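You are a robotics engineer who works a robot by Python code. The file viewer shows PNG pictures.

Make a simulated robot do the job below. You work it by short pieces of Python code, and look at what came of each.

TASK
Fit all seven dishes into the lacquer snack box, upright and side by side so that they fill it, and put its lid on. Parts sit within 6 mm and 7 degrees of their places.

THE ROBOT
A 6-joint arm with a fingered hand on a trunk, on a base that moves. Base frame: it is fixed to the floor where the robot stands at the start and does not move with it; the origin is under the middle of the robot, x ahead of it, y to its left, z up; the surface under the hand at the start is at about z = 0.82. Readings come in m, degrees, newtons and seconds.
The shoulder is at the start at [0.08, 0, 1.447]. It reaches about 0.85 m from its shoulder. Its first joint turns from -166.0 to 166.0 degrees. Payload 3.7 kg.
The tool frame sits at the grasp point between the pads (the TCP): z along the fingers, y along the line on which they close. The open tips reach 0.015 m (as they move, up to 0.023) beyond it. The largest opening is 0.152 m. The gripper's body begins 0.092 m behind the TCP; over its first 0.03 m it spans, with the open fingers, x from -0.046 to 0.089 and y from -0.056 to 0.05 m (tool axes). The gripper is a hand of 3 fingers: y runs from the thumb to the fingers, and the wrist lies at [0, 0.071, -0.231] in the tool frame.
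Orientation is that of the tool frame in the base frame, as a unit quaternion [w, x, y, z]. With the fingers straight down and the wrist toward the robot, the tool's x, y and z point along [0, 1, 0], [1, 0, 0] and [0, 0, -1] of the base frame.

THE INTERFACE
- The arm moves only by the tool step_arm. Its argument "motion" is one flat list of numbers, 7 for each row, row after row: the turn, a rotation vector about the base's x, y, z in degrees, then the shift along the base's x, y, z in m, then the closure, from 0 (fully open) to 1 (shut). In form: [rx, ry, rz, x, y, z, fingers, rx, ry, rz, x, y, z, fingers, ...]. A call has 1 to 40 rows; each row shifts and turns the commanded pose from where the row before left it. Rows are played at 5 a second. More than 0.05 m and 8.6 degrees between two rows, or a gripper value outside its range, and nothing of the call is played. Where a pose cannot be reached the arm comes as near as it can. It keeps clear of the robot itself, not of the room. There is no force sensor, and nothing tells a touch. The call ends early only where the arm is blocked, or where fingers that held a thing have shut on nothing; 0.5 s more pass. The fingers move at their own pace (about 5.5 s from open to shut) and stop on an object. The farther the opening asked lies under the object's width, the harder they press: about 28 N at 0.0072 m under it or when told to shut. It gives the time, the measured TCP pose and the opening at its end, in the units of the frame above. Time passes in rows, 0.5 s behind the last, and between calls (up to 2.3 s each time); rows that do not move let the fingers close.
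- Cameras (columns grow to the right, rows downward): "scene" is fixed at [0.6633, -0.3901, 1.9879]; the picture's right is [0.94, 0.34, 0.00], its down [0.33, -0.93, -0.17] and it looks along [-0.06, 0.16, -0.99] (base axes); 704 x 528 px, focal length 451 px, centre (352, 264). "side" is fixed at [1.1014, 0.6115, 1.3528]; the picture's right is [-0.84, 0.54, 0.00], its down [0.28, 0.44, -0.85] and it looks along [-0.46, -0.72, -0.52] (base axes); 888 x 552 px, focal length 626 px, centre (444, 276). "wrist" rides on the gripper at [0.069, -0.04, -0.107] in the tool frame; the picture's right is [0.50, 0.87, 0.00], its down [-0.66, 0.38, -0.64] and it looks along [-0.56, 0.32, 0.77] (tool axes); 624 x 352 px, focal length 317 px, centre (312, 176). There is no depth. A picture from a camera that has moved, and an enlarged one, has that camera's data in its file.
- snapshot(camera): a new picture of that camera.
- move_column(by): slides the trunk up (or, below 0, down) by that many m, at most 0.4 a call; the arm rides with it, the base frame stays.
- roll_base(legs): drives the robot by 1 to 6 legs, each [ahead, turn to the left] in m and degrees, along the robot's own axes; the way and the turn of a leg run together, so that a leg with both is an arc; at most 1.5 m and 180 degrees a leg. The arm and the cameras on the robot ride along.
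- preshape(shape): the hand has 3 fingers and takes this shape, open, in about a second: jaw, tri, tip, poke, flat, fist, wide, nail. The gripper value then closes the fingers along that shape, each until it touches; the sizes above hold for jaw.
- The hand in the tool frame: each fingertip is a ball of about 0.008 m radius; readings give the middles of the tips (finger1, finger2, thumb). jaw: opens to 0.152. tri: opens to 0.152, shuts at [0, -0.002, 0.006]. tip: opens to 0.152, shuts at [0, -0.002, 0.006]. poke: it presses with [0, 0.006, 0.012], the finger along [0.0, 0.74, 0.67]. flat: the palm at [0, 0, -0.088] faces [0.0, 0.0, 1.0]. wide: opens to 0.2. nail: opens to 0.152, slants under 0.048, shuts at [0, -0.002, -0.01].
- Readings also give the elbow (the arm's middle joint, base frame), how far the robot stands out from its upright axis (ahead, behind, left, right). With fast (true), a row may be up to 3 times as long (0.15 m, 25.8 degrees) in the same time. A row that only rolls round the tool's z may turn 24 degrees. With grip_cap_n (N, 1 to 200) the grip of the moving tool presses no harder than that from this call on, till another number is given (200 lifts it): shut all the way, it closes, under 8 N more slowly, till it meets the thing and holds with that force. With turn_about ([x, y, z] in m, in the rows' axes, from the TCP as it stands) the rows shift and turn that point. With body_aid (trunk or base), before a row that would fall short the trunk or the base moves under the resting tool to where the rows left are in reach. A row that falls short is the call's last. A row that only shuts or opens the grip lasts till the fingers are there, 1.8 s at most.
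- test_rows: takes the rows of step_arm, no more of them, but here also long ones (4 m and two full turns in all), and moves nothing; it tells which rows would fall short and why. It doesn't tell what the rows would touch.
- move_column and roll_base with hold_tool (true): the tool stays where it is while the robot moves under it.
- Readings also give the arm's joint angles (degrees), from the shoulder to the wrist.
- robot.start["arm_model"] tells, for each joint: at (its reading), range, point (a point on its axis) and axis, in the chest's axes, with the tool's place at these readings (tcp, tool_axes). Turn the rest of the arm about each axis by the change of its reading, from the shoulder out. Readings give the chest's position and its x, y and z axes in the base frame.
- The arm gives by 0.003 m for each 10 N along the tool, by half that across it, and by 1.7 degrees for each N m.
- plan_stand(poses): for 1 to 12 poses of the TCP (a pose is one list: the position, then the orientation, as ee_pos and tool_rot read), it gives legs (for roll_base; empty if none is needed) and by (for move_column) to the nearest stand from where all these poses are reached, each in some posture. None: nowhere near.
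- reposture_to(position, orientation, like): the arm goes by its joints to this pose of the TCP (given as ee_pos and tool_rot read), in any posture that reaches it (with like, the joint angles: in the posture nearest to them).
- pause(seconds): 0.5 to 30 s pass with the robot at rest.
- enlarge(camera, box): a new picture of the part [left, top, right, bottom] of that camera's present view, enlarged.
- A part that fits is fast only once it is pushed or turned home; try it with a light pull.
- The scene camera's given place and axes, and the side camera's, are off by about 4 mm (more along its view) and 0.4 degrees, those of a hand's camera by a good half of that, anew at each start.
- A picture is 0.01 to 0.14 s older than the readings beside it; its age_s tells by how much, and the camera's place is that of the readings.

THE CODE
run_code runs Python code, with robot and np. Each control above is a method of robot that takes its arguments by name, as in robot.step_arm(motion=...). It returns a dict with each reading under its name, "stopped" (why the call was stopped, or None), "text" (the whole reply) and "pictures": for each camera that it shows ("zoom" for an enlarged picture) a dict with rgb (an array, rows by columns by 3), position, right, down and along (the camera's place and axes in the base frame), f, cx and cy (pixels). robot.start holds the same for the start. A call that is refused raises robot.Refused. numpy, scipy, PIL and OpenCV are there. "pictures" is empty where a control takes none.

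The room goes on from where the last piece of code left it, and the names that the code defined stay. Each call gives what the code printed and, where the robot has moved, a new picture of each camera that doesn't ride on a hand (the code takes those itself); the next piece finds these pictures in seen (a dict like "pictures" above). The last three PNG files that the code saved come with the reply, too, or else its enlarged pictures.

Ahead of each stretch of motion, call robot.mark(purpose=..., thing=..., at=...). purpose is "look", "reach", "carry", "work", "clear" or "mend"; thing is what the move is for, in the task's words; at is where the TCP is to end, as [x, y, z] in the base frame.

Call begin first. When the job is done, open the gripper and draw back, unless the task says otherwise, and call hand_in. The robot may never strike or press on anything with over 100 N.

Request:
begin()

```text
The code runs in /workdir/runs/start0.
clock: 0.0
ee_pos: [0.5233, -0.1161, 0.9232]
tool_rot: [0.0, 0.707, 0.707, 0.0]
finger_gap: 0.152
shape: jaw
fingertips: [[0.0725, 0.0415, 0.0063], [-0.0726, 0.0423, 0.0056], [0.0, -0.0829, 0.0056]]
joint angles: [12.8, 49.2, 0.0, 27.0, -9.0, -115.2, -13.7]
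elbow: [0.3557, -0.0645, 1.2491]
trunk travel left (down, up): [-0.807, 0.033]
robot x, y, heading: [-0.0021, 0.0027, -0.0]
stands out: [0.65, 0.268, 0.304, 0.304]
chest position: [-0.0009, -0.0008, 1.4461]
chest axes: [[1.0, 0.0, 0.0], [0.0, 1.0, 0.0], [0.0, 0.0, 1.0]]
at 0 s; pictures: scene, side
```

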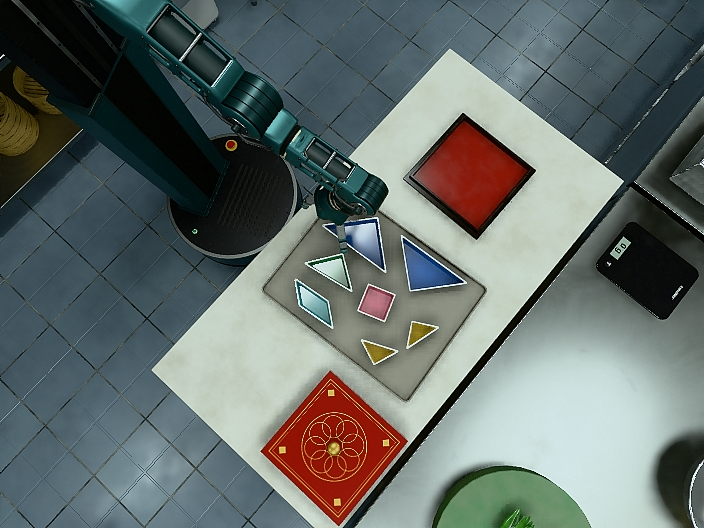

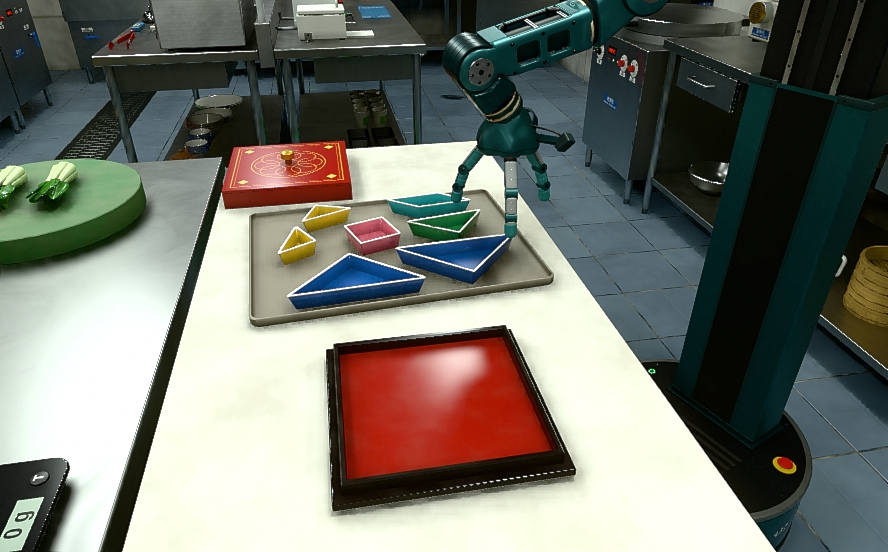

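```python
import json
from PIL import Image
print(robot.start.keys())
for k,v in robot.start.items():
    if k not in('pictures',): print(k, v)
for c,p in robot.start['pictures'].items():
    print(c,{k:v for k,v in p.items() if k!='rgb'})
z1=robot.enlarge(camera='scene',box=[255,190,495,410])
z2=robot.enlarge(camera='scene',box=[390,100,550,250])
z3=robot.enlarge(camera='scene',box=[250,360,420,528])
for z in (z1,z2,z3):
    print(z['text']); print({k:(v if k!='rgb' else v.shape) for k,v in z['pictures']['zoom'].items()})
```

```text
dict_keys(['stopped', 'text', 'clock', 'ee_pos', 'tool_rot', 'finger_gap', 'shape', 'fingertips', 'joint angles', 'elbow', 'trunk travel left (down, up)', 'robot x, y, heading', 'stands out', 'chest position', 'chest axes', 'pictures', 'arm_model'])
stopped None
text clock: 0.0
ee_pos: [0.5233, -0.1161, 0.9232]
tool_rot: [0.0, 0.707, 0.707, 0.0]
finger_gap: 0.152
shape: jaw
fingertips: [[0.0725, 0.0415, 0.0063], [-0.0726, 0.0423, 0.0056], [0.0, -0.0829, 0.0056]]
joint angles: [12.8, 49.2, 0.0, 27.0, -9.0, -115.2, -13.7]
elbow: [0.3557, -0.0645, 1.2491]
trunk travel left (down, up): [-0.807, 0.033]
robot x, y, heading: [-0.0021, 0.0027, -0.0]
stands out: [0.65, 0.268, 0.304, 0.304]
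chest position: [-0.0009, -0.0008, 1.4461]
chest axes: [[1.0, 0.0, 0.0], [0.0, 1.0, 0.0], [0.0, 0.0, 1.0]]
clock 0.0
ee_pos [0.5233, -0.1161, 0.9232]
tool_rot [0.0, 0.707, 0.707, 0.0]
finger_gap 0.152
shape jaw
fingertips [[0.0725, 0.0415, 0.0063], [-0.0726, 0.0423, 0.0056], [0.0, -0.0829, 0.0056]]
joint angles [12.8, 49.2, 0.0, 27.0, -9.0, -115.2, -13.7]
elbow [0.3557, -0.0645, 1.2491]
trunk travel left (down, up) [-0.807, 0.033]
robot x, y, heading [-0.0021, 0.0027, -0.0]
stands out [0.65, 0.268, 0.304, 0.304]
chest position [-0.0009, -0.0008, 1.4461]
chest axes [[1.0, 0.0, 0.0], [0.0, 1.0, 0.0], [0.0, 0.0, 1.0]]
arm_model {'at': [12.79, 49.16, 0.0, 26.99, -9.05, -115.17, -13.73], 'range': [[-164.0, 164.0], [-66.0, 124.0], [0.0, 0.0], [2.0, 147.0], [-164.0, 164.0], [-115.0, 55.0], [-172.0, 172.0]], 'point': [[0.0799, 0.0001, 0.0983], [0.0799, 0.0001, 0.0001], [0.1555, -0.0171, -0.0669], [0.3541, -0.0622, -0.1966], [0.4252, -0.0783, -0.2507], [0.5937, -0.1166, -0.2933], [0.5487, -0.1166, -0.3469]], 'axis': [[0.0, 0.0, -1.0], [-0.2214, -0.9752, 0.0], [0.0, 0.0, 0.0], [-0.2214, -0.9752, 0.0], [0.9468, -0.2149, -0.2394], [-0.1819, -0.9714, 0.1527], [-0.6428, -0.0001, -0.766]], 'slides': [False, False, False, False, False, False, False], 'tcp': [0.523, -0.1166, -0.5239], 'tool_axes': [[0.0, 1.0, -0.0001], [1.0, 0.0, 0.0], [0.0, -0.0001, -1.0]]}
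scene {'position': array([ 0.6633, -0.3901,  1.9879]), 'right': array([0.9414, 0.3372, 0.    ]), 'down': array([ 0.3322, -0.9275, -0.1715]), 'along': array([-0.0578,  0.1615, -0.9852]), 'f': 451.3, 'cx': 352.0, 'cy': 264.0, 'age_s': 0.091}
wrist {'position': array([ 0.4827, -0.0472,  1.0292]), 'right': array([0.8655, 0.5008, 0.001 ]), 'down': array([ 0.3828, -0.663 ,  0.6434]), 'along': array([ 0.3229, -0.5566, -0.7655]), 'f': 316.7, 'cx': 312.0, 'cy': 176.0, 'age_s': 0.041}
side {'position': array([1.1014, 0.6115, 1.3528]), 'right': array([-0.8423,  0.5391,  0.    ]), 'down': array([ 0.2805,  0.4383, -0.8539]), 'along': array([-0.4603, -0.7192, -0.5204]), 'f': 626.2, 'cx': 444.0, 'cy': 276.0, 'age_s': 0.101}
2.40 times; it has an f, cx and cy of its own
{'position': array([ 0.6633, -0.3901,  1.9879]), 'right': array([0.9414, 0.3372, 0.    ]), 'down': array([ 0.3322, -0.9275, -0.1715]), 'along': array([-0.0578,  0.1615, -0.9852]), 'f': 1083.2, 'cx': 296.8, 'cy': 177.6, 'age_s': 0.091, 'rgb': (528, 704, 3)}
3.52 times; it has an f, cx and cy of its own
{'position': array([ 0.6633, -0.3901,  1.9879]), 'right': array([0.9414, 0.3372, 0.    ]), 'down': array([ 0.3322, -0.9275, -0.1715]), 'along': array([-0.0578,  0.1615, -0.9852]), 'f': 1588.7, 'cx': -63.4, 'cy': 577.3, 'age_s': 0.091, 'rgb': (528, 704, 3)}
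3.14 times; it has an f, cx and cy of its own
{'position': array([ 0.6633, -0.3901,  1.9879]), 'right': array([0.9414, 0.3372, 0.    ]), 'down': array([ 0.3322, -0.9275, -0.1715]), 'along': array([-0.0578,  0.1615, -0.9852]), 'f': 1418.5, 'cx': 405.4, 'cy': -301.7, 'age_s': 0.091, 'rgb': (528, 704, 3)}
at 0 s; pictures: 002_zoom.png, 003_zoom.png, 004_zoom.png
```

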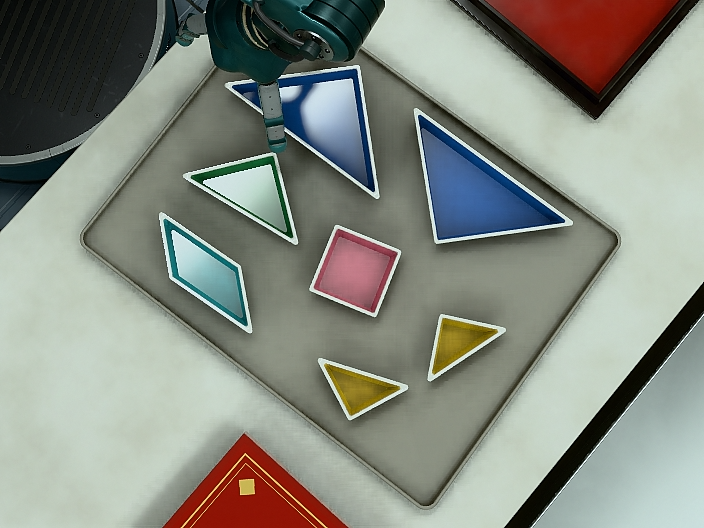

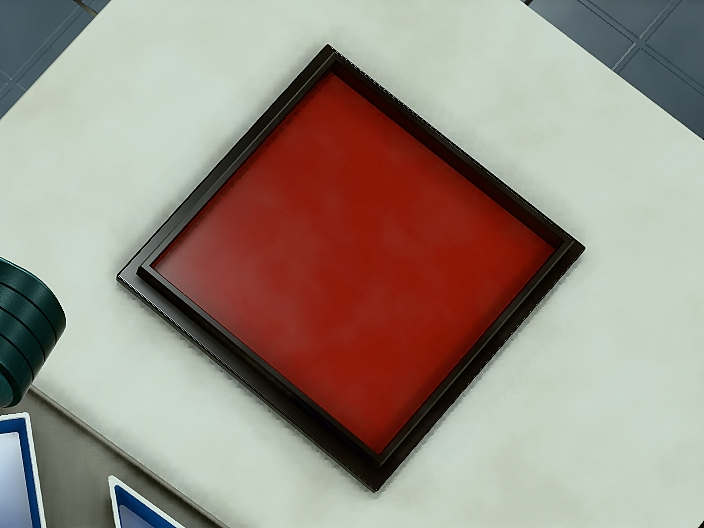

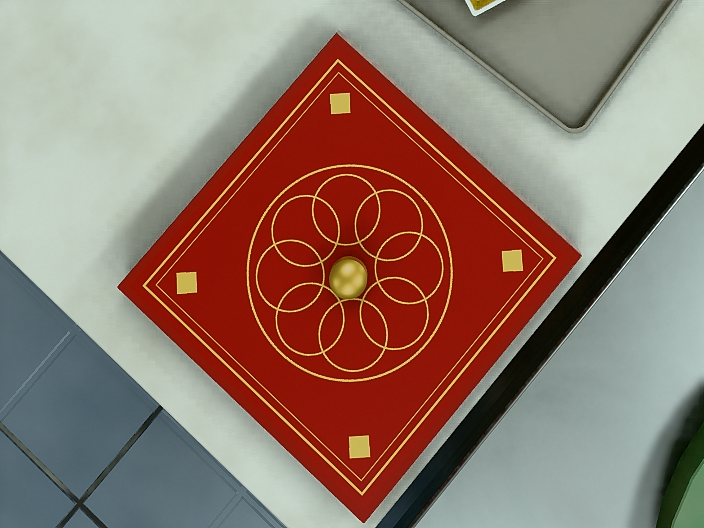

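```python
s1=robot.enlarge(camera='side',box=[260,175,540,325])
s2=robot.enlarge(camera='side',box=[305,315,595,520])
s3=robot.enlarge(camera='side',box=[210,125,370,220])
for i,z in enumerate((s1,s2,s3)):
    print(z['text']); print({k:(v if k!='rgb' else v.shape) for k,v in z['pictures']['zoom'].items()})
```

```text
3.17 times; it has an f, cx and cy of its own
{'position': array([1.1014, 0.6115, 1.3528]), 'right': array([-0.8423,  0.5391,  0.    ]), 'down': array([ 0.2805,  0.4383, -0.8539]), 'along': array([-0.4603, -0.7192, -0.5204]), 'f': 1985.9, 'cx': 583.5, 'cy': 358.5, 'age_s': 0.101, 'rgb': (552, 888, 3)}
2.69 times; it has an f, cx and cy of its own
{'position': array([1.1014, 0.6115, 1.3528]), 'right': array([-0.8423,  0.5391,  0.    ]), 'down': array([ 0.2805,  0.4383, -0.8539]), 'along': array([-0.4603, -0.7192, -0.5204]), 'f': 1686.1, 'cx': 427.8, 'cy': -105.0, 'age_s': 0.101, 'rgb': (552, 888, 3)}
5.55 times; it has an f, cx and cy of its own
{'position': array([1.1014, 0.6115, 1.3528]), 'right': array([-0.8423,  0.5391,  0.    ]), 'down': array([ 0.2805,  0.4383, -0.8539]), 'along': array([-0.4603, -0.7192, -0.5204]), 'f': 3475.3, 'cx': 1298.7, 'cy': 850.4, 'age_s': 0.101, 'rgb': (552, 888, 3)}
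at 0 s; pictures: 005_zoom.png, 006_zoom.png, 007_zoom.png
```

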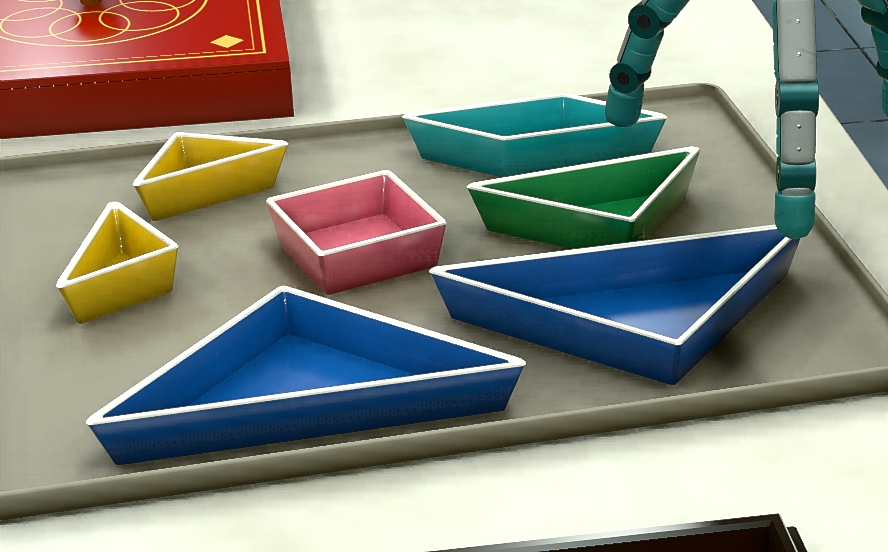

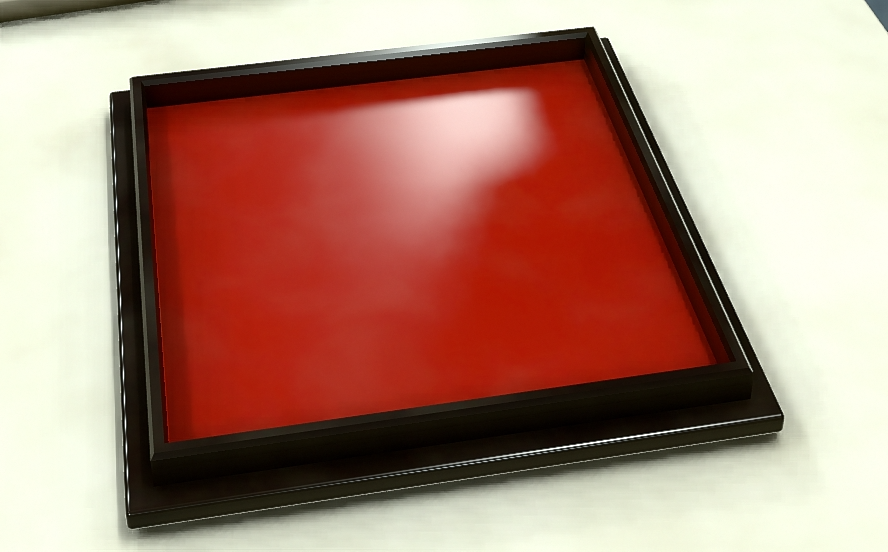

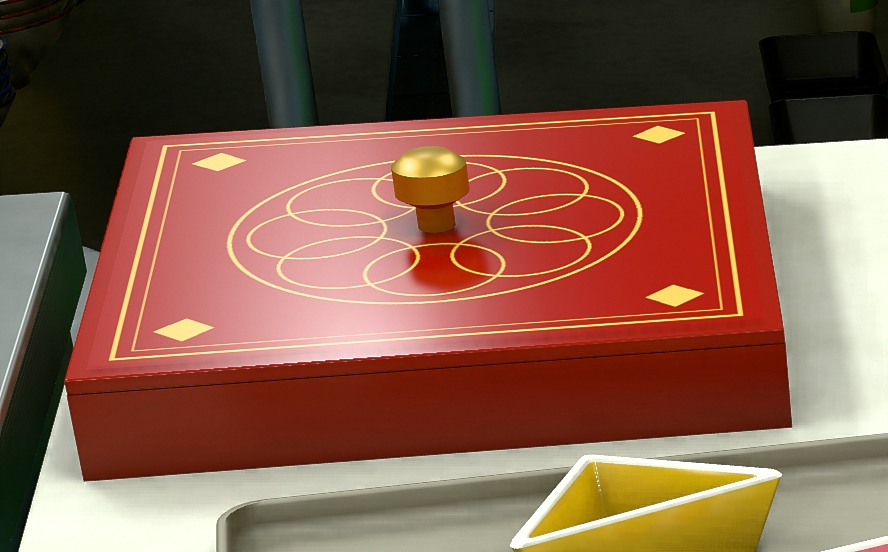

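```python
w=robot.snapshot(camera='wrist')
w0=w['pictures']['wrist']
Image.fromarray(w0['rgb']).resize((1248,704),Image.LANCZOS).save('w0.png')
h=robot.enlarge(camera='side',box=[420,90,620,250])
Image.fromarray(h['pictures']['zoom']['rgb']).save('h0.png')
```

```text
at 0 s; pictures: w0.png, h0.png
```

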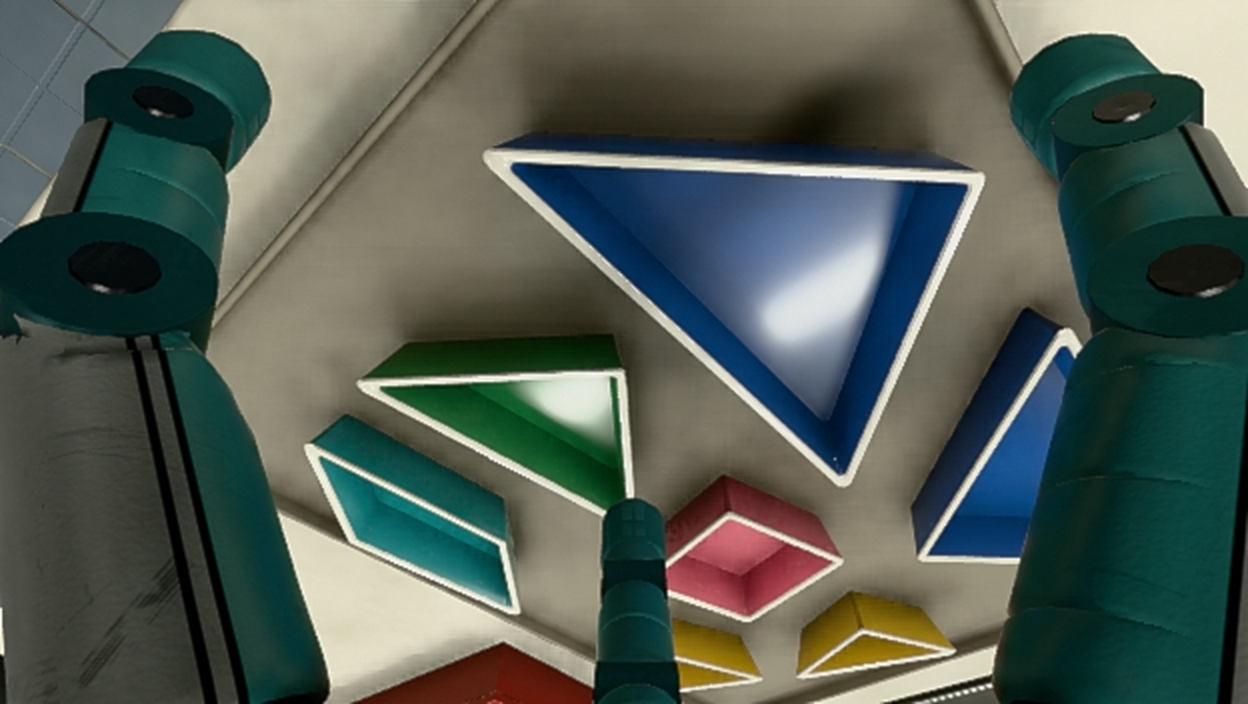

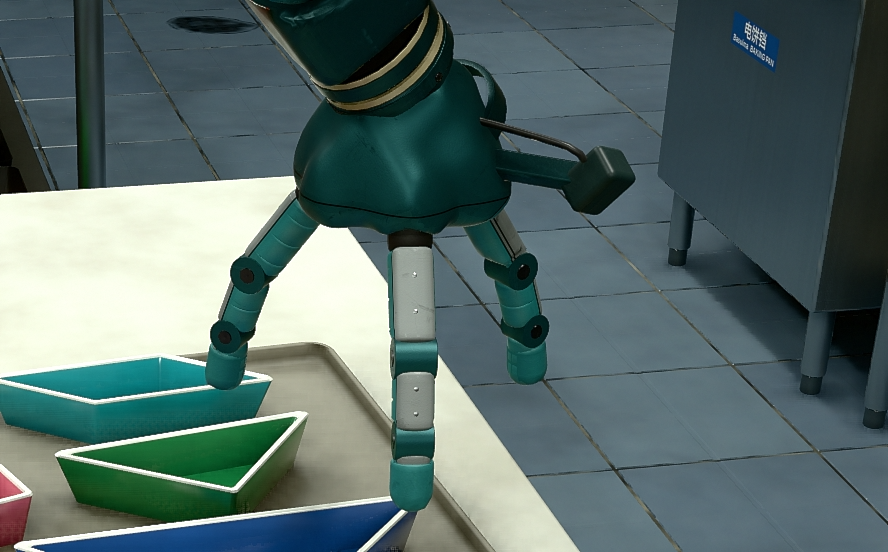

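```python
import cv2, pickle, time
from scipy.spatial.transform import Rotation as Rot
from scipy.optimize import least_squares
from scipy.ndimage import map_coordinates
SZ={'scene':(704,528),'side':(888,552),'wrist':(624,352)}
F0={'scene':451.3,'side':626.2,'wrist':316.7}
def mosaic(cam,box,k=4):
    W,H=SZ[cam]; tw,th=W//k,H//k
    assert tw*k==W and th*k==H
    l,t,r,b=box
    r=max(r,l+tw); b=max(b,t+th)
    out=np.zeros(((b-t)*k,(r-l)*k,3),np.uint8)
    xs=sorted(set([min(x,r-tw) for x in range(l,r,tw)])); ys=sorted(set([min(y,b-th) for y in range(t,b,th)]))
    for y in ys:
        for x in xs:
            p=robot.enlarge(camera=cam,box=[x,y,x+tw,y+th])['pictures']['zoom']
            assert abs(p['cx']-(W/2-x)*k)<0.2 and abs(p['cy']-(H/2-y)*k)<0.2,(p['cx'],p['cy'],x,y)
            out[(y-t)*k:(y-t)*k+H,(x-l)*k:(x-l)*k+W]=p['rgb']
    q={kk:np.array(p[kk]) for kk in('position','right','down','along')}
    q.update(rgb=out,f=p['f'],cx=(W/2-l)*k,cy=(H/2-t)*k,cam=cam,k=k)
    return q
t0=time.time()
Msc0=mosaic('scene',[230,100,582,528],4)
Msi0=mosaic('side',[200,100,644,520],4)
Mw0=mosaic('wrist',[0,0,624,352],2)
print(time.time()-t0)
for n,m in (('Msc0',Msc0),('Msi0',Msi0),('Mw0',Mw0)):
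    Image.fromarray(m['rgb']).save(n+'.png'); print(n,m['rgb'].shape,m['f'],m['cx'],m['cy'],m['position'])
```

```text
7.3043248653411865
Msc0 (1712, 1408, 3) 1805.3 488.0 656.0 [ 0.6633 -0.3901  1.9879]
Msi0 (1680, 1776, 3) 2504.7 976.0 704.0 [1.1014 0.6115 1.3528]
Mw0 (704, 1248, 3) 633.3 624.0 352.0 [ 0.4827 -0.0472  1.0292]
at 0 s; pictures: Msc0.png, Msi0.png, Mw0.png
```

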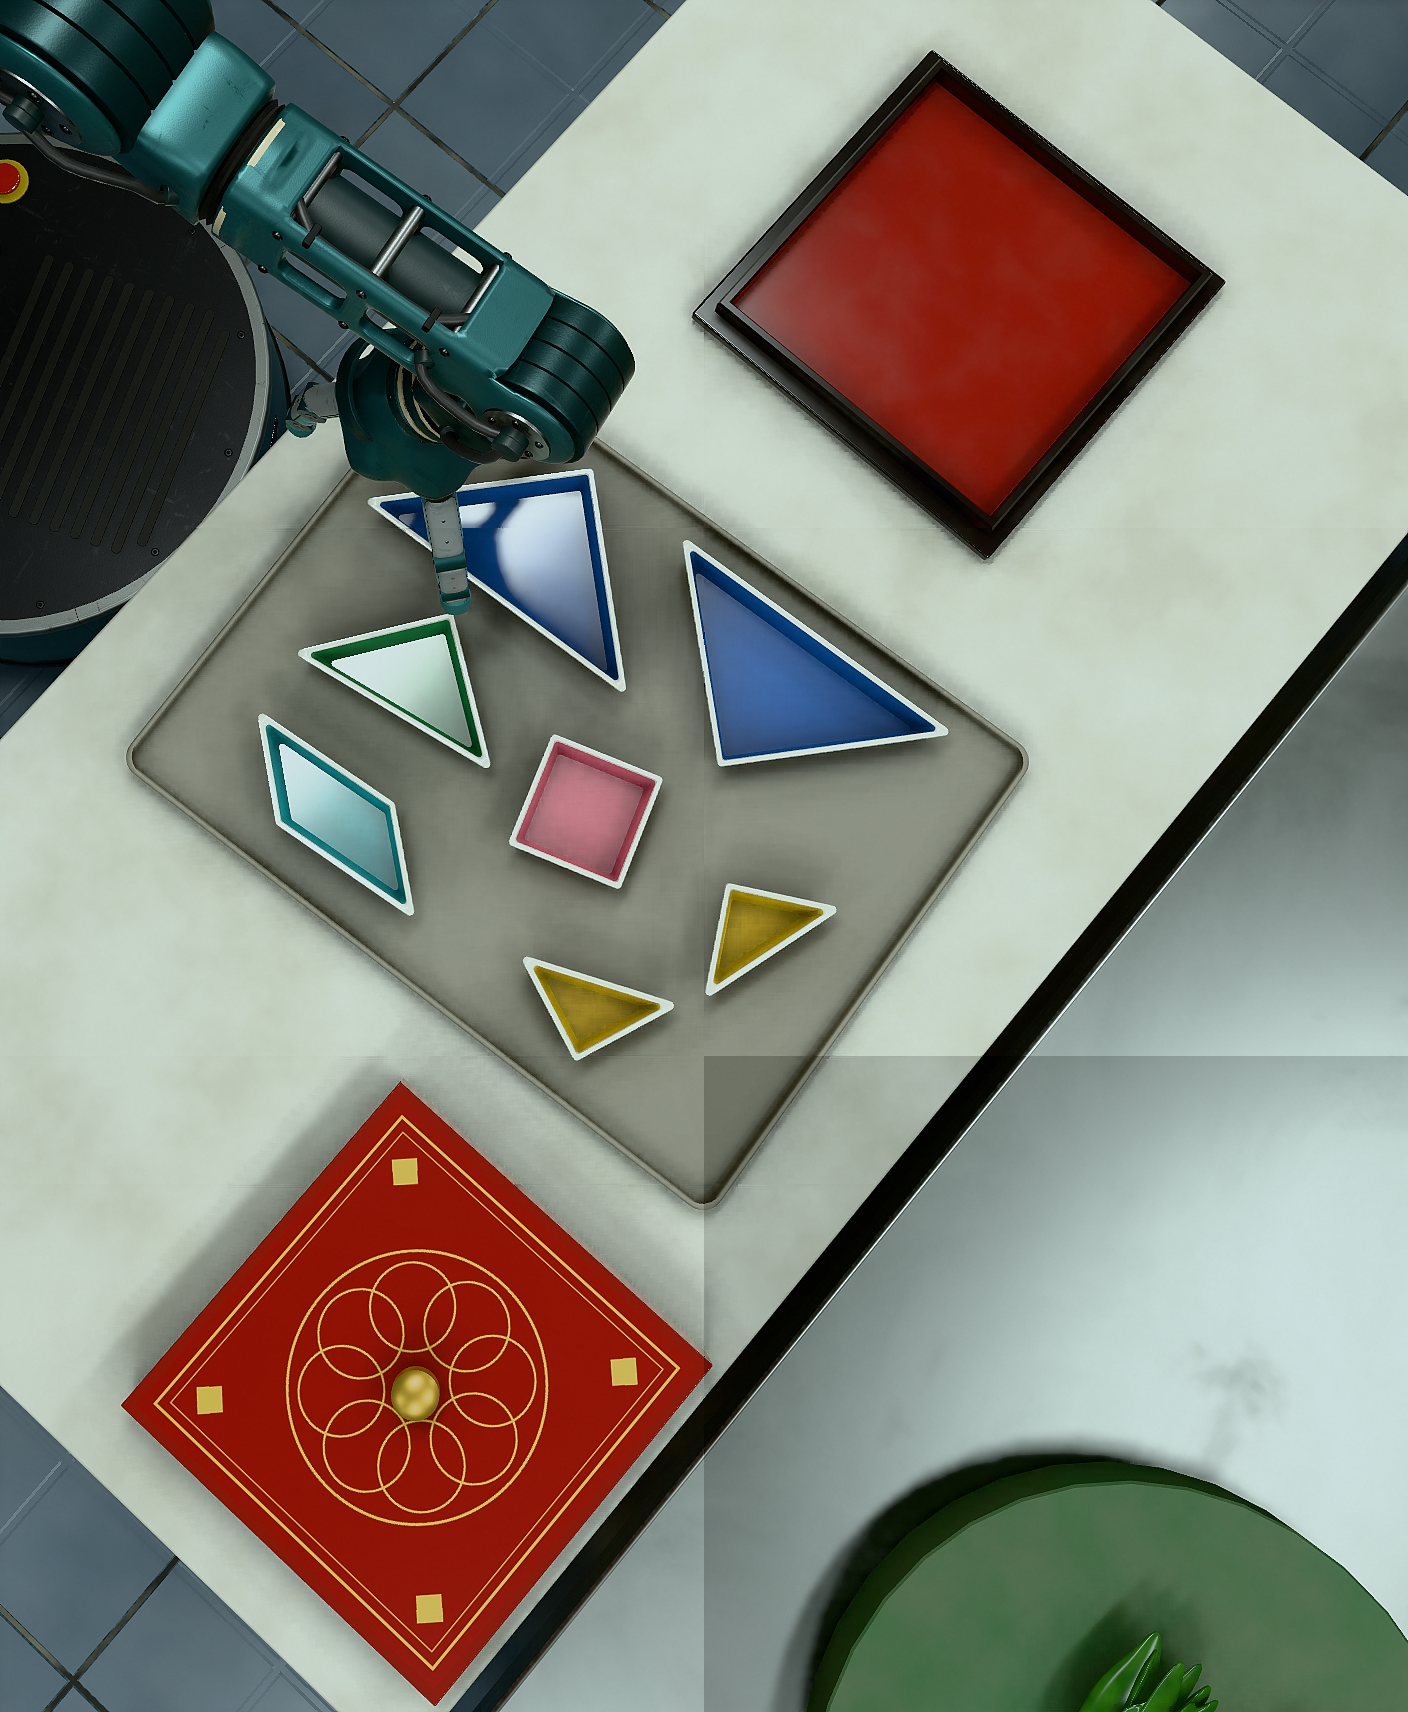

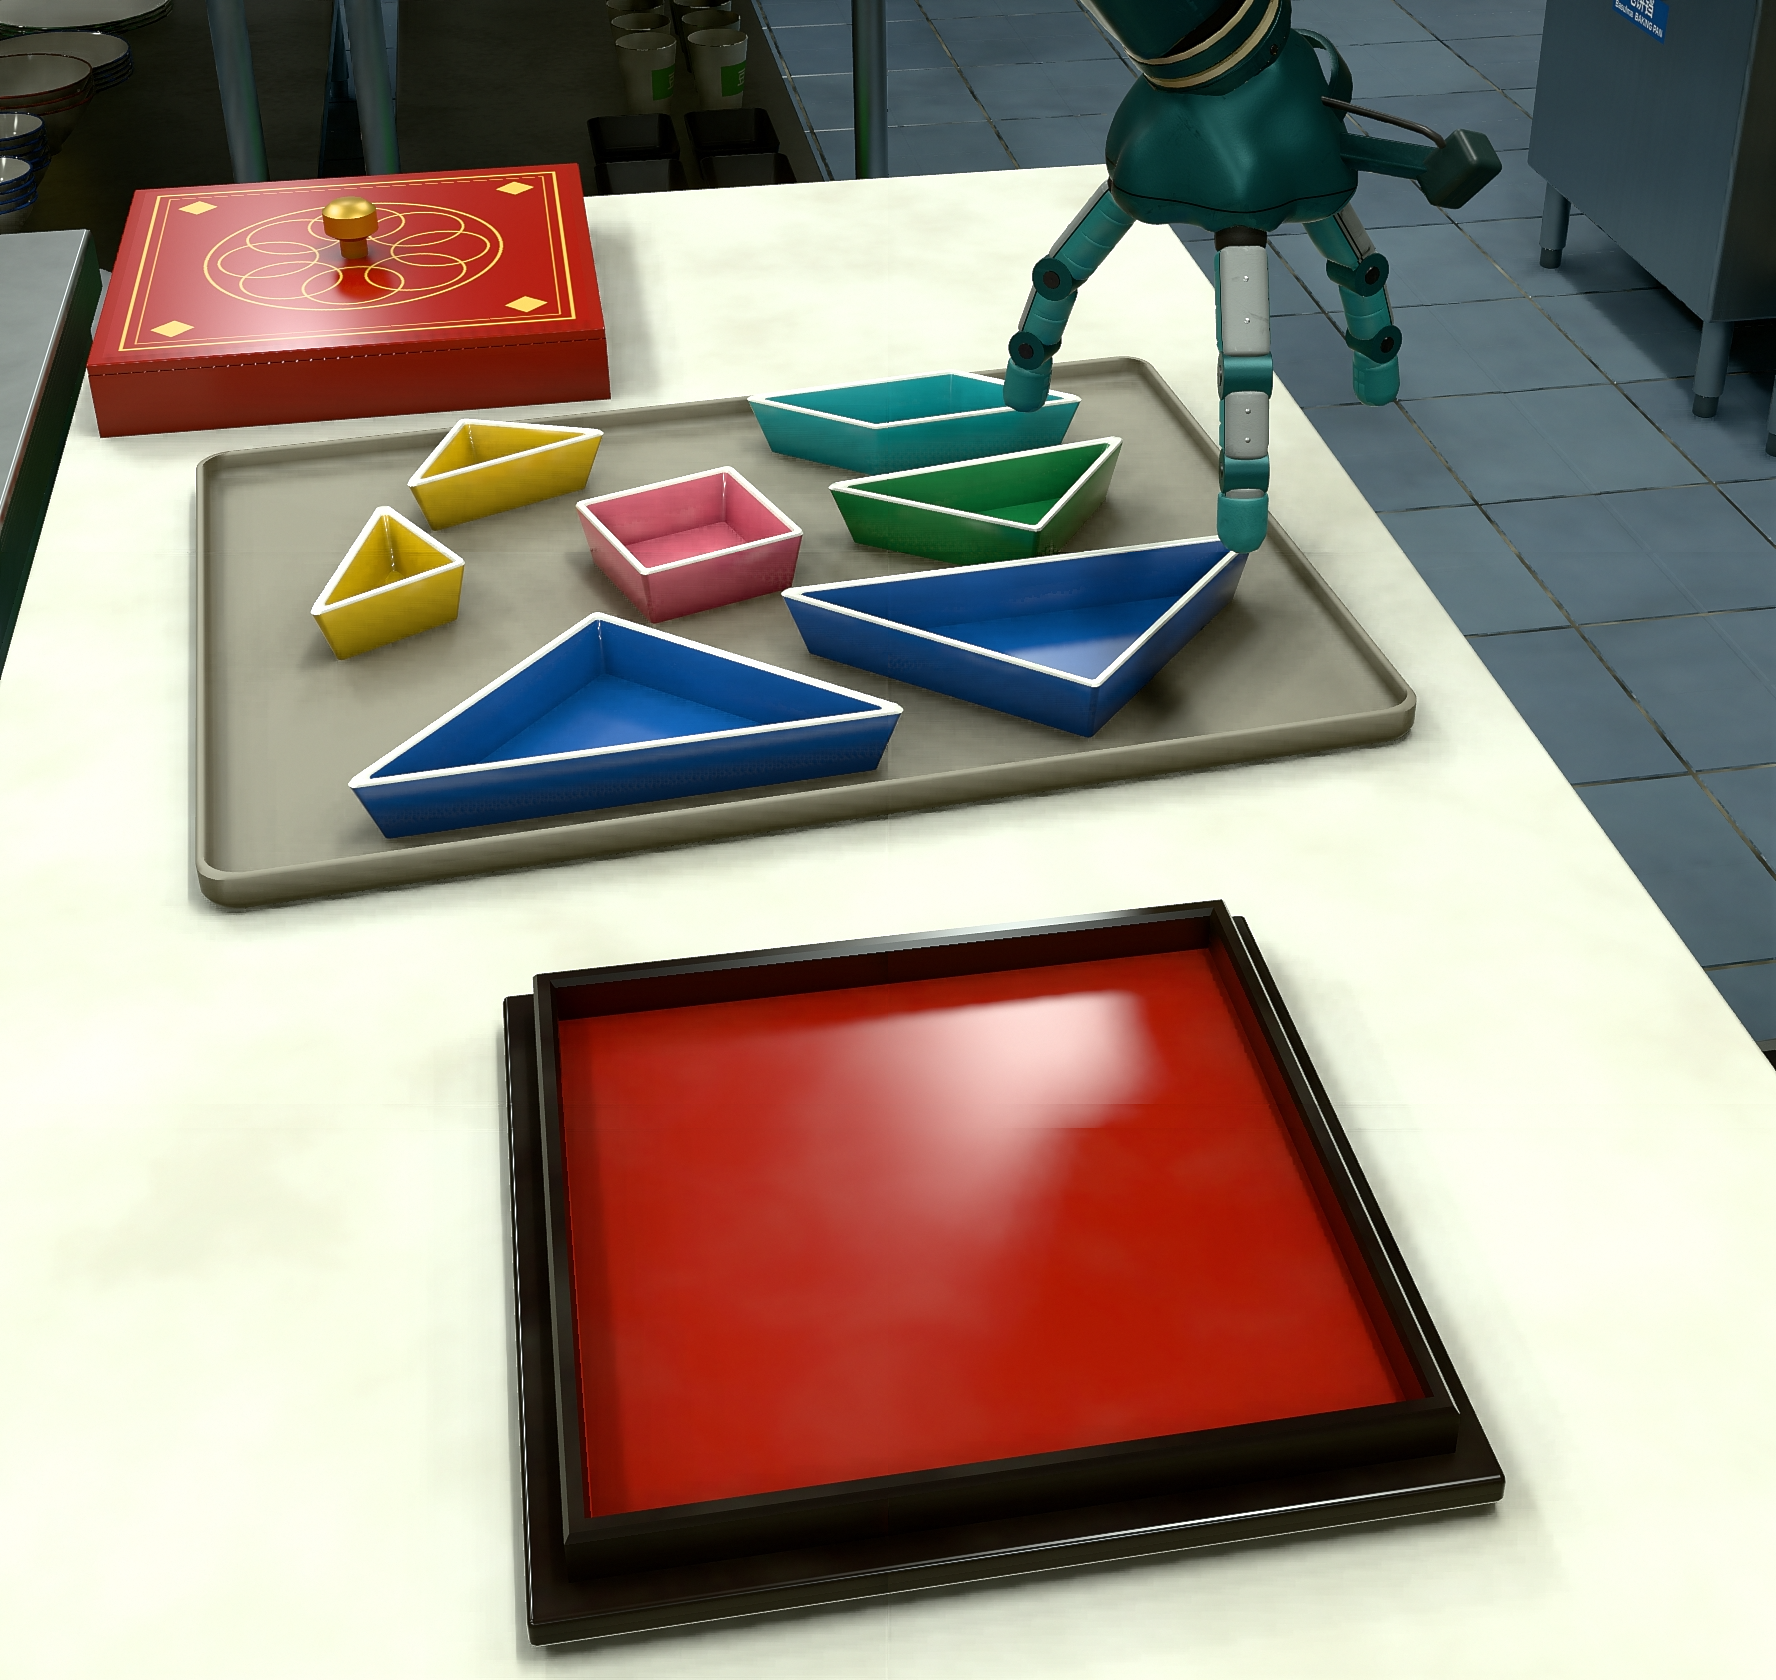

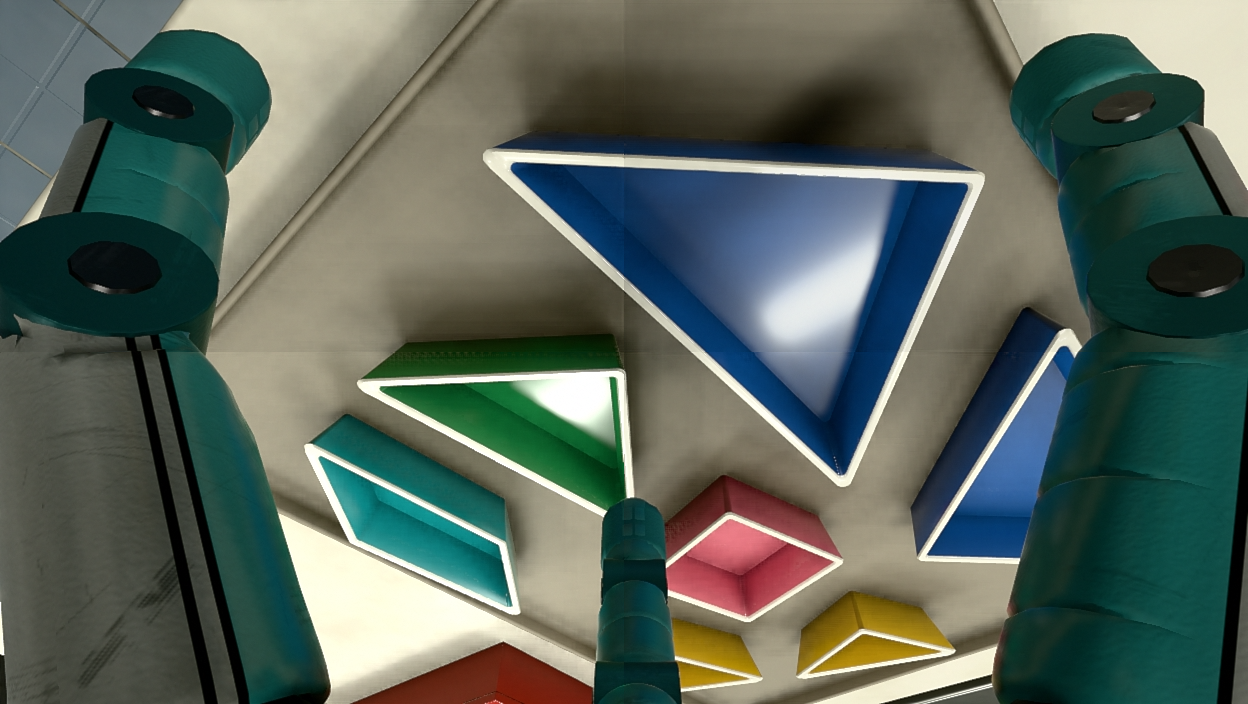

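```python
def camR(p):
    R=np.stack([p['right'],p['down'],p['along']],1); u,s,vt=np.linalg.svd(R); return u@vt
CAL={'scene':np.zeros(6),'side':np.zeros(6),'wrist':np.zeros(6)}
def pose(p,cal=None):
    c=(cal or CAL)[p['cam']]
    if '_R' not in p: p['_R']=camR(p)
    R=p['_R']
    return R@Rot.from_rotvec(c[3:]).as_matrix(), p['position']+R@c[:3]
def proj(p,X,cal=None):
    R,t=pose(p,cal); Y=(np.asarray(X,float)-t)@R
    return np.stack([p['f']*Y[...,0]/Y[...,2]+p['cx'],p['f']*Y[...,1]/Y[...,2]+p['cy']],-1)
def ray(p,uv,cal=None):
    R,t=pose(p,cal); uv=np.asarray(uv,float)
    d=np.stack([(uv[...,0]-p['cx'])/p['f'],(uv[...,1]-p['cy'])/p['f'],np.ones(uv.shape[:-1])],-1)@R.T
    return t,d/np.linalg.norm(d,axis=-1,keepdims=True)
def back(p,uv,z,cal=None):
    t,d=ray(p,uv,cal); return t+d*((z-t[2])/d[...,2])[...,None]
def tri(obs,cal=None):
    A=np.zeros((3,3));b=np.zeros(3);L=[]
    for p,uv in obs:
        t,d=ray(p,uv,cal); M=np.eye(3)-np.outer(d,d); A+=M;b+=M@t;L.append((M,t))
    X=np.linalg.solve(A,b); return X,[float(np.linalg.norm(M@(X-t))) for M,t in L]
np.set_printoptions(precision=4,suppress=True,linewidth=160)
C0={'B1':[((590,474),(1095,685),(978,178)),((374,502),None,(492,156)),((622,686),(788,593),(843,480))],
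'B2':[((721,762),(598,616),(921,558)),((943,731),(355,785),None),((688,545),(897,709),(1066,334))],
'G':[((451,618),(1037,527),(622,374)),((304,653),(1118,440),(364,384)),((486,763),(835,488),None)],
'P':[((263,719),(1076,398),(310,448)),((278,820),(950,375),(352,539)),((410,910),(753,399),(516,610)),((393,805),(878,426),(505,541))],
'S':[((555,739),(798,531),(732,516)),((513,842),(727,469),None),((618,884),(580,506),(747,618)),((658,780),(644,571),(838,561))],
'Y1':[((729,888),(460,562),(862,631)),((710,990),(384,510),(802,676)),((832,910),(316,611),(951,651))],
'Y2':[((577,1056),(463,422),None),((669,1006),(412,485),(758,679)),((528,961),(599,433),None)]}
views=[Msc0,Msi0,Mw0]
pts=[];obs=[]
for n,cs in C0.items():
    for c in cs:
        o=[(v,uv) for v,uv in zip(views,c) if uv]
        X,e=tri(o); print(n,X,np.round(np.array(e)*1000,1)); pts.append(X);obs.append(o)
SIG={'scene':np.array([.003,.003,.005]+[np.radians(.3)]*3),'side':np.array([.003,.003,.005]+[np.radians(.3)]*3),'wrist':np.array([.0017,.0017,.003]+[np.radians(.18)]*3)}
def uncal(x): return {'scene':x[:6],'side':x[6:12],'wrist':x[12:18]}
def res(x):
    cal=uncal(x); P=x[18:].reshape(-1,3); r=[cal[k]/SIG[k] for k in cal]
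    for X,o in zip(P,obs):
        for v,uv in o: r.append((proj(v,X,cal)-uv)/1.5)
    r.append((P[:,2]-P[:,2].mean())/0.0003)
    return np.concatenate(r)
s=least_squares(res,np.r_[np.zeros(18),np.ravel(pts)],x_scale=0.001)
CAL=uncal(s.x); print(CAL,np.sqrt(np.mean(s.fun**2)))
P=s.x[18:].reshape(-1,3);i=0;D={}
for n,cs in C0.items():
    D[n]=P[i:i+len(cs)];i+=len(cs); print(n,D[n].ravel(),np.linalg.norm(np.roll(D[n],-1,0)-D[n],axis=1))
```

```text
B1 [ 0.6156 -0.0663  0.8522] [3.7 2.8 1.6]
B1 [ 0.4896 -0.1328  0.8466] [2.5 2.5]
B1 [ 0.6804 -0.193   0.8526] [3.2 2.6 2.2]
B2 [ 0.755  -0.2182  0.8535] [3.1 2.5 1.4]
B2 [ 0.8824 -0.1521  0.8544] [1.7 1.7]
B2 [ 0.6905 -0.0907  0.8532] [3.5 2.8 1.6]
G [ 0.5626 -0.1868  0.8533] [4.  3.5 1.7]
G [ 0.4812 -0.2402  0.8528] [4.4 3.  2. ]
G [ 0.6163 -0.268   0.8542] [2.7 2.7]
P [ 0.4716 -0.2887  0.8527] [4.6 3.3 2.2]
P [ 0.5045 -0.3466  0.8518] [3.1 1.6 2.1]
P [ 0.6015 -0.371   0.8524] [3.7 3.  2.2]
P [ 0.5685 -0.312   0.8527] [4.3 4.1 2.2]
S [ 0.6515 -0.2384  0.8536] [3.5 3.3 1.9]
S [ 0.6488 -0.3092  0.8553] [2.8 2.8]
S [ 0.7186 -0.3127  0.8526] [3.2 2.4 2. ]
S [ 0.7218 -0.2423  0.8531] [2.6 2.3 1.7]
Y1 [ 0.7845 -0.2912  0.8533] [3.3 3.  1.9]
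Y1 [ 0.7934 -0.3547  0.8533] [3.1 2.7 1.7]
Y1 [ 0.8498 -0.283   0.8532] [2.7 2.4 1.9]
Y2 [ 0.7296 -0.4194  0.8559] [2.7 2.7]
Y2 [ 0.7728 -0.3729  0.8526] [3.  2.3 1.7]
Y2 [ 0.6816 -0.3751  0.8554] [3.4 3.4]
{'scene': array([-0.0008, -0.0006, -0.0021,  0.0034, -0.0022,  0.003 ]), 'side': array([-0.0005,  0.0016,  0.003 ,  0.0002,  0.0003, -0.0008]), 'wrist': array([ 0.0002,  0.0002, -0.0008, -0.0015,  0.0005, -0.0018])} 0.498855482411627
B1 [ 0.6144 -0.0647  0.8533  0.4874 -0.1304  0.8535  0.6789 -0.1914  0.8534] [0.143  0.2009 0.1422]
B2 [ 0.7534 -0.2164  0.8535  0.8808 -0.15    0.8534  0.6891 -0.0892  0.8535] [0.1436 0.2012 0.1426]
G [ 0.5615 -0.185   0.8536  0.48   -0.2387  0.8535  0.6142 -0.2661  0.8534] [0.0976 0.137  0.0967]
P [ 0.4704 -0.2869  0.8535  0.5035 -0.3445  0.8533  0.6002 -0.3688  0.8534  0.5672 -0.3097  0.8535] [0.0665 0.0996 0.0676 0.0995]
S [ 0.6501 -0.2366  0.8536  0.6465 -0.3077  0.8535  0.7171 -0.3106  0.8534  0.7204 -0.2406  0.8535] [0.0712 0.0707 0.0701 0.0704]
Y1 [ 0.7827 -0.2892  0.8535  0.7916 -0.3526  0.8535  0.848  -0.2811  0.8535] [0.064  0.091  0.0658]
Y2 [ 0.7272 -0.4182  0.8535  0.7712 -0.3705  0.8534  0.679  -0.3736  0.8535] [0.065  0.0922 0.0656]
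at 0 s; pictures: none, as the robot has not moved
```

```python
def rot2(a): c,s=np.cos(a),np.sin(a); return np.array([[c,-s],[s,c]])
def inset(V,d):
    V=np.asarray(V,float);E=np.roll(V,-1,0)-V;E/=np.linalg.norm(E,axis=1)[:,None];N=np.stack([-E[:,1],E[:,0]],1);Np=np.roll(N,1,0)
    return V+d*(N+Np)/(1+(N*Np).sum(1))[:,None]
def shape(n,L):
    q=L/4;r=np.sqrt(2)
    if n[0] in 'BGY':
        h={'B':2*q,'G':q*r,'Y':q}[n[0]]; V=np.array([[0,h],[-h,0],[h,0]])
    elif n=='S': V=np.array([[-1,1],[-1,-1],[1,-1],[1,1]])*q*r/2
    else: V=np.array([[-q,q],[0,0],[2*q,0],[q,q]])
    return V-V.mean(0)
def fit2(A,B):
    a,b=A.mean(0),B.mean(0);H=(A-a).T@(B-b);th=np.arctan2(H[0,1]-H[1,0],H[0,0]+H[1,1]);t=b-rot2(th)@a
    return np.r_[t,th]
L_,d_,ZR=0.22,0.0036,0.8535
POSE={n:fit2(inset(shape(n,L_),d_),D[n][:,:2]) for n in D}
def rim(n,ps,z,L=None,d=None):
    V=inset(shape(n,L or L_),d_ if d is None else d)@rot2(ps[2]).T+ps[:2]; return np.c_[V,np.full(len(V),z)]
for n in D: print(n,POSE[n][:2],np.degrees(POSE[n][2]),np.abs(rim(n,POSE[n],ZR)-D[n]).max())
def white(p):
    if '_w' not in p: p['_w']=cv2.GaussianBlur(p['rgb'].min(2).astype(np.float32),(0,0),0.6)
    return p['_w']
def ridge(p,V,search=0.003,step=0.004,hw=0.0017,minc=25):
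    W=white(p);out=[];R,t=pose(p)
    for i in range(len(V)):
        A,B=V[i],V[(i+1)%len(V)];ln=np.linalg.norm(B-A)
        for s_ in np.arange(0.011,ln-0.0105,step):
            X=A+(B-A)*s_/ln; dep=(X-t)@R[:,2]
            if dep<0.03: continue
            u=proj(p,X);e=proj(p,X+(B-A)/ln*0.001)-u;e/=np.linalg.norm(e);nn=np.array([-e[1],e[0]])
            v=np.cross(B-A,X-t);v/=np.linalg.norm(v);sc=abs((proj(p,X+v*0.001)-u)@nn)*1000
            w=hw*sc;rr=search*sc+w*1.6+2
            ts=np.arange(-rr,rr,0.25);Q=u+ts[:,None]*nn
            if Q.min()<1 or Q[:,0].max()>W.shape[1]-1 or Q[:,1].max()>W.shape[0]-1: continue
            pr=map_coordinates(W,[Q[:,1]-.5,Q[:,0]-.5],order=1);g=np.convolve(np.gradient(pr),np.ones(5)/5,'same')*4
            best=None
            up=[j for j in range(3,len(g)-3) if g[j]>=g[j-1] and g[j]>g[j+1] and g[j]>minc/4]
            dn=[j for j in range(3,len(g)-3) if g[j]<=g[j-1] and g[j]<g[j+1] and g[j]<-minc/4]
            for a in up:
                for b in dn:
                    wd=(ts[b]-ts[a])/2
                    if 0.55*w<wd<1.35*w+0.4 and abs(ts[a]+ts[b])/2<search*sc:
                        scx=np.sqrt(g[a]*-g[b])*pr[a:b].mean()
                        if best is None or scx>best[0]: best=(scx,a,b)
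            if best is None: continue
            _,a,b=best
            if pr[a:b].mean()<95: continue
            out.append((i,*(u+nn*(ts[a]+ts[b])/2),(ts[b]-ts[a])/sc,sc))
    return np.array(out).reshape(-1,5)
def lineres(p,V,o,cal=None):
    # signed distance (m) between sight rays and rim lines
    i=o[:,0].astype(int);A=V[i];E=V[(i+1)%len(V)]-A
    t,d=ray(p,o[:,1:3],cal);N=np.cross(E,d);N/=np.linalg.norm(N,axis=1)[:,None]
    return ((A-t)*N).sum(1)
names=list(D)
for it in range(2):
    OB={(n,j):ridge(v,rim(n,POSE[n],ZR),search=0.002) for n in names for j,v in enumerate(views)}
    def res(x):
        cal=uncal(x);L,d,z=x[18:21];ps=x[21:].reshape(-1,3);r=[cal[k]/SIG[k] for k in cal]
        for (n,j),o in OB.items():
            if len(o):
                e=lineres(views[j],rim(n,ps[names.index(n)],z,L,d),o,cal)/0.0003
                r.append(e/(1+e*e)**0.35)
        return np.concatenate(r)
    s=least_squares(res,np.r_[CAL['scene'],CAL['side'],CAL['wrist'],L_,d_,ZR,np.ravel([POSE[n] for n in names])],x_scale=0.001)
    CAL=uncal(s.x);L_,d_,ZR=s.x[18:21];POSE=dict(zip(names,s.x[21:].reshape(-1,3)))
print(CAL,L_,d_,ZR)
for (n,j),o in OB.items():
    if len(o):
        e=lineres(views[j],rim(n,POSE[n],ZR),o)*1000; print(n,j,len(o),'mean %.2f mad %.2f w %.2f'%(np.median(e),np.median(abs(e)),np.median(o[:,3])*1000))
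for n in D: print(n,POSE[n][:2],np.degrees(POSE[n][2]))
print('box')
BX={'floor far right':((737,299),(1208,948)),'floor far left':((990,516),(559,1021)),'wall top out FR':((716,306),(1223,900)),'wall top out FL':((993,536),(534,975)),
'plate NL':((1225,282),(528,1625)),'plate NR':((932,50),(1504,1475)),'plate FR':((693,315),(1245,917)),'plate FL':((988,559),(503,998)),
'lid1':((401,1081),(604,329)),'lid2':((712,1365),(87,366)),'lid3':((436,1706),(134,190)),'lid4':((121,1405),(577,163)),
'sq1':((404.5,1171.5),(525,304)),'sq2':((624,1371.5),(173,329)),'sq3':((429.5,1608.5),(198,208)),'sq4':((209.5,1400),(515,188)),'knob':((415,1394),(350,212))}
for k,(a,b) in BX.items(): print(k,*tri([(Msc0,a),(Msi0,b)]))
print('B2 floor',tri([(Msc0,(728,757)),(Msi0,(604,673))]))
print('B1 bottom', tri([(Mw0,(930,150)),(Msi0,(1089,738))]), 'S bottom',tri([(Mw0,(820,515)),(Msi0,(654,623))]),tri([(Mw0,(724,474)),(Msi0,(794,585))]))
```

```text
B1 [ 0.5933 -0.1295] -17.747673969223488 0.0008825047965935751
B2 [ 0.7747 -0.1512] 162.29374711962285 0.0008646830391435545
G [ 0.5518 -0.2306] -11.666425108729117 0.0006747504985957775
P [ 0.5353 -0.3274] -14.236392171590017 0.00099439568314591
S [ 0.6835 -0.2739] -2.815681179224072 0.0002901455949387288
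Y1 [ 0.808 -0.308] 52.14493372010746 0.0010642490295971196
Y2 [ 0.7258 -0.3867] -177.91689400137096 0.00029800324658135757
{'scene': array([ 0.    , -0.0004,  0.0009,  0.0031, -0.0029,  0.004 ]), 'side': array([-0.0003,  0.0003,  0.0016, -0.0009,  0.0002, -0.0018]), 'wrist': array([ 0.    ,  0.0002, -0.0006, -0.0008,  0.0001, -0.0015])} 0.21929159450200686 0.0027615811007660578 0.8534349621626701
B1 0 97 mean -0.02 mad 0.05 w 3.67
B1 1 106 mean 0.06 mad 0.08 w 2.60
B1 2 111 mean -0.01 mad 0.05 w 3.53
B2 0 111 mean -0.02 mad 0.05 w 3.63
B2 1 111 mean 0.03 mad 0.04 w 2.86
B2 2 44 mean 0.06 mad 0.06 w 3.13
G 0 71 mean -0.02 mad 0.05 w 3.66
G 1 71 mean 0.00 mad 0.04 w 2.48
G 2 61 mean -0.04 mad 0.07 w 3.22
P 0 68 mean -0.02 mad 0.07 w 3.71
P 1 57 mean 0.04 mad 0.07 w 2.44
P 2 68 mean 0.02 mad 0.05 w 2.94
S 0 52 mean -0.02 mad 0.05 w 3.58
S 1 52 mean 0.05 mad 0.05 w 2.84
S 2 47 mean 0.02 mad 0.08 w 2.87
Y1 0 43 mean 0.00 mad 0.04 w 3.64
Y1 1 43 mean 0.01 mad 0.03 w 3.32
Y1 2 43 mean 0.04 mad 0.05 w 2.37
Y2 0 43 mean -0.02 mad 0.05 w 3.67
Y2 1 43 mean 0.03 mad 0.05 w 2.43
Y2 2 25 mean 0.06 mad 0.08 w 2.31
B1 [ 0.5932 -0.1304] -17.69778950298174
B2 [ 0.7746 -0.1517] 162.30147614316436
G [ 0.5515 -0.2316] -11.608813055114746
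P [ 0.5353 -0.3282] -14.736868796930331
S [ 0.6833 -0.2741] -2.7180698004886685
Y1 [ 0.8081 -0.3087] 52.29281670969749
Y2 [ 0.7257 -0.3869] -177.63849027308913
box
floor far right [0.6686 0.0829 0.8422] [0.0014086315688745612, 0.0014086315688748873]
floor far left [ 0.8696 -0.0021  0.8396] [0.00019636334913407348, 0.0001963633491340655]
wall top out FR [0.6557 0.0714 0.8498] [4.82662881133916e-05, 4.8266288113531644e-05]
wall top out FL [ 0.8723 -0.0171  0.8495] [0.001545860186571799, 0.0015458601865718335]
plate NL [0.9729 0.2068 0.8354] [0.0003327139029807222, 0.0003327139029808638]
plate NR [0.7379 0.3017 0.8366] [0.0002886906724138627, 0.0002886906724138501]
plate FR [0.6425 0.0668 0.8344] [0.0007384258533676978, 0.0007384258533678803]
plate FL [ 0.8779 -0.0288  0.8348] [6.860185898242156e-05, 6.860185898254256e-05]
lid1 [ 0.6307 -0.4679  0.8607] [0.00019304454183083163, 0.00019304454183104871]
lid2 [ 0.8605 -0.5605  0.8604] [0.00027765782652672044, 0.0002776578265266868]
lid3 [ 0.7693 -0.7899  0.8613] [0.0002721909440793795, 0.00027219094407934027]
lid4 [ 0.5386 -0.6984  0.8612] [0.00021494061539539398, 0.0002149406153951839]
sq1 [ 0.6511 -0.5173  0.8613] [0.00041731900673577365, 0.00041731900673580303]
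sq2 [ 0.8122 -0.5812  0.8613] [6.954680101774066e-05, 6.954680101795977e-05]
sq3 [ 0.748  -0.7422  0.8614] [0.0001417865719621229, 0.0001417865719617674]
sq4 [ 0.5867 -0.6781  0.8614] [7.400574080757955e-05, 7.400574080778307e-05]
knob [ 0.6992 -0.6293  0.8847] [5.396567555567579e-05, 5.396567555572339e-05]
B2 floor (array([ 0.7575, -0.2082,  0.8319]), [0.0010591885801952644, 0.0010591885801952102])
B1 bottom (array([ 0.6129, -0.0689,  0.8259]), [0.0002459158926144836, 0.00024591589261446626]) S bottom (array([ 0.7173, -0.2418,  0.8265]), [0.0005451507842759696, 0.000545150784276115]) (array([ 0.6515, -0.2385,  0.8274]), [0.00025090115021327356, 0.0002509011502132563])
at 0 s; pictures: none, as the robot has not moved
```

```python
def gam(a,g=0.5): return (255*(a/255.)**g).astype(np.uint8)
def crop(p,c,r,k=4,g=0.5):
    a=p['rgb'][max(0,c[1]-r):c[1]+r,max(0,c[0]-r):c[0]+r]; return cv2.resize(gam(a,g),(2*r*k,2*r*k),interpolation=cv2.INTER_CUBIC)
a=np.vstack([np.hstack([crop(Msi0,c,80) for c in((560,1010),(1210,940))]),np.hstack([crop(Msi0,c,80) for c in((585,1575),(1440,1440))])])
Image.fromarray(a).save('a.png')
a=np.vstack([np.hstack([crop(Msc0,c,50,6) for c in((730,305),(936,85))]),np.hstack([crop(Msc0,c,50,6) for c in((990,525),(1190,280))])])
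Image.fromarray(a).save('b.png')
```

```text
at 0 s; pictures: a.png, b.png
```

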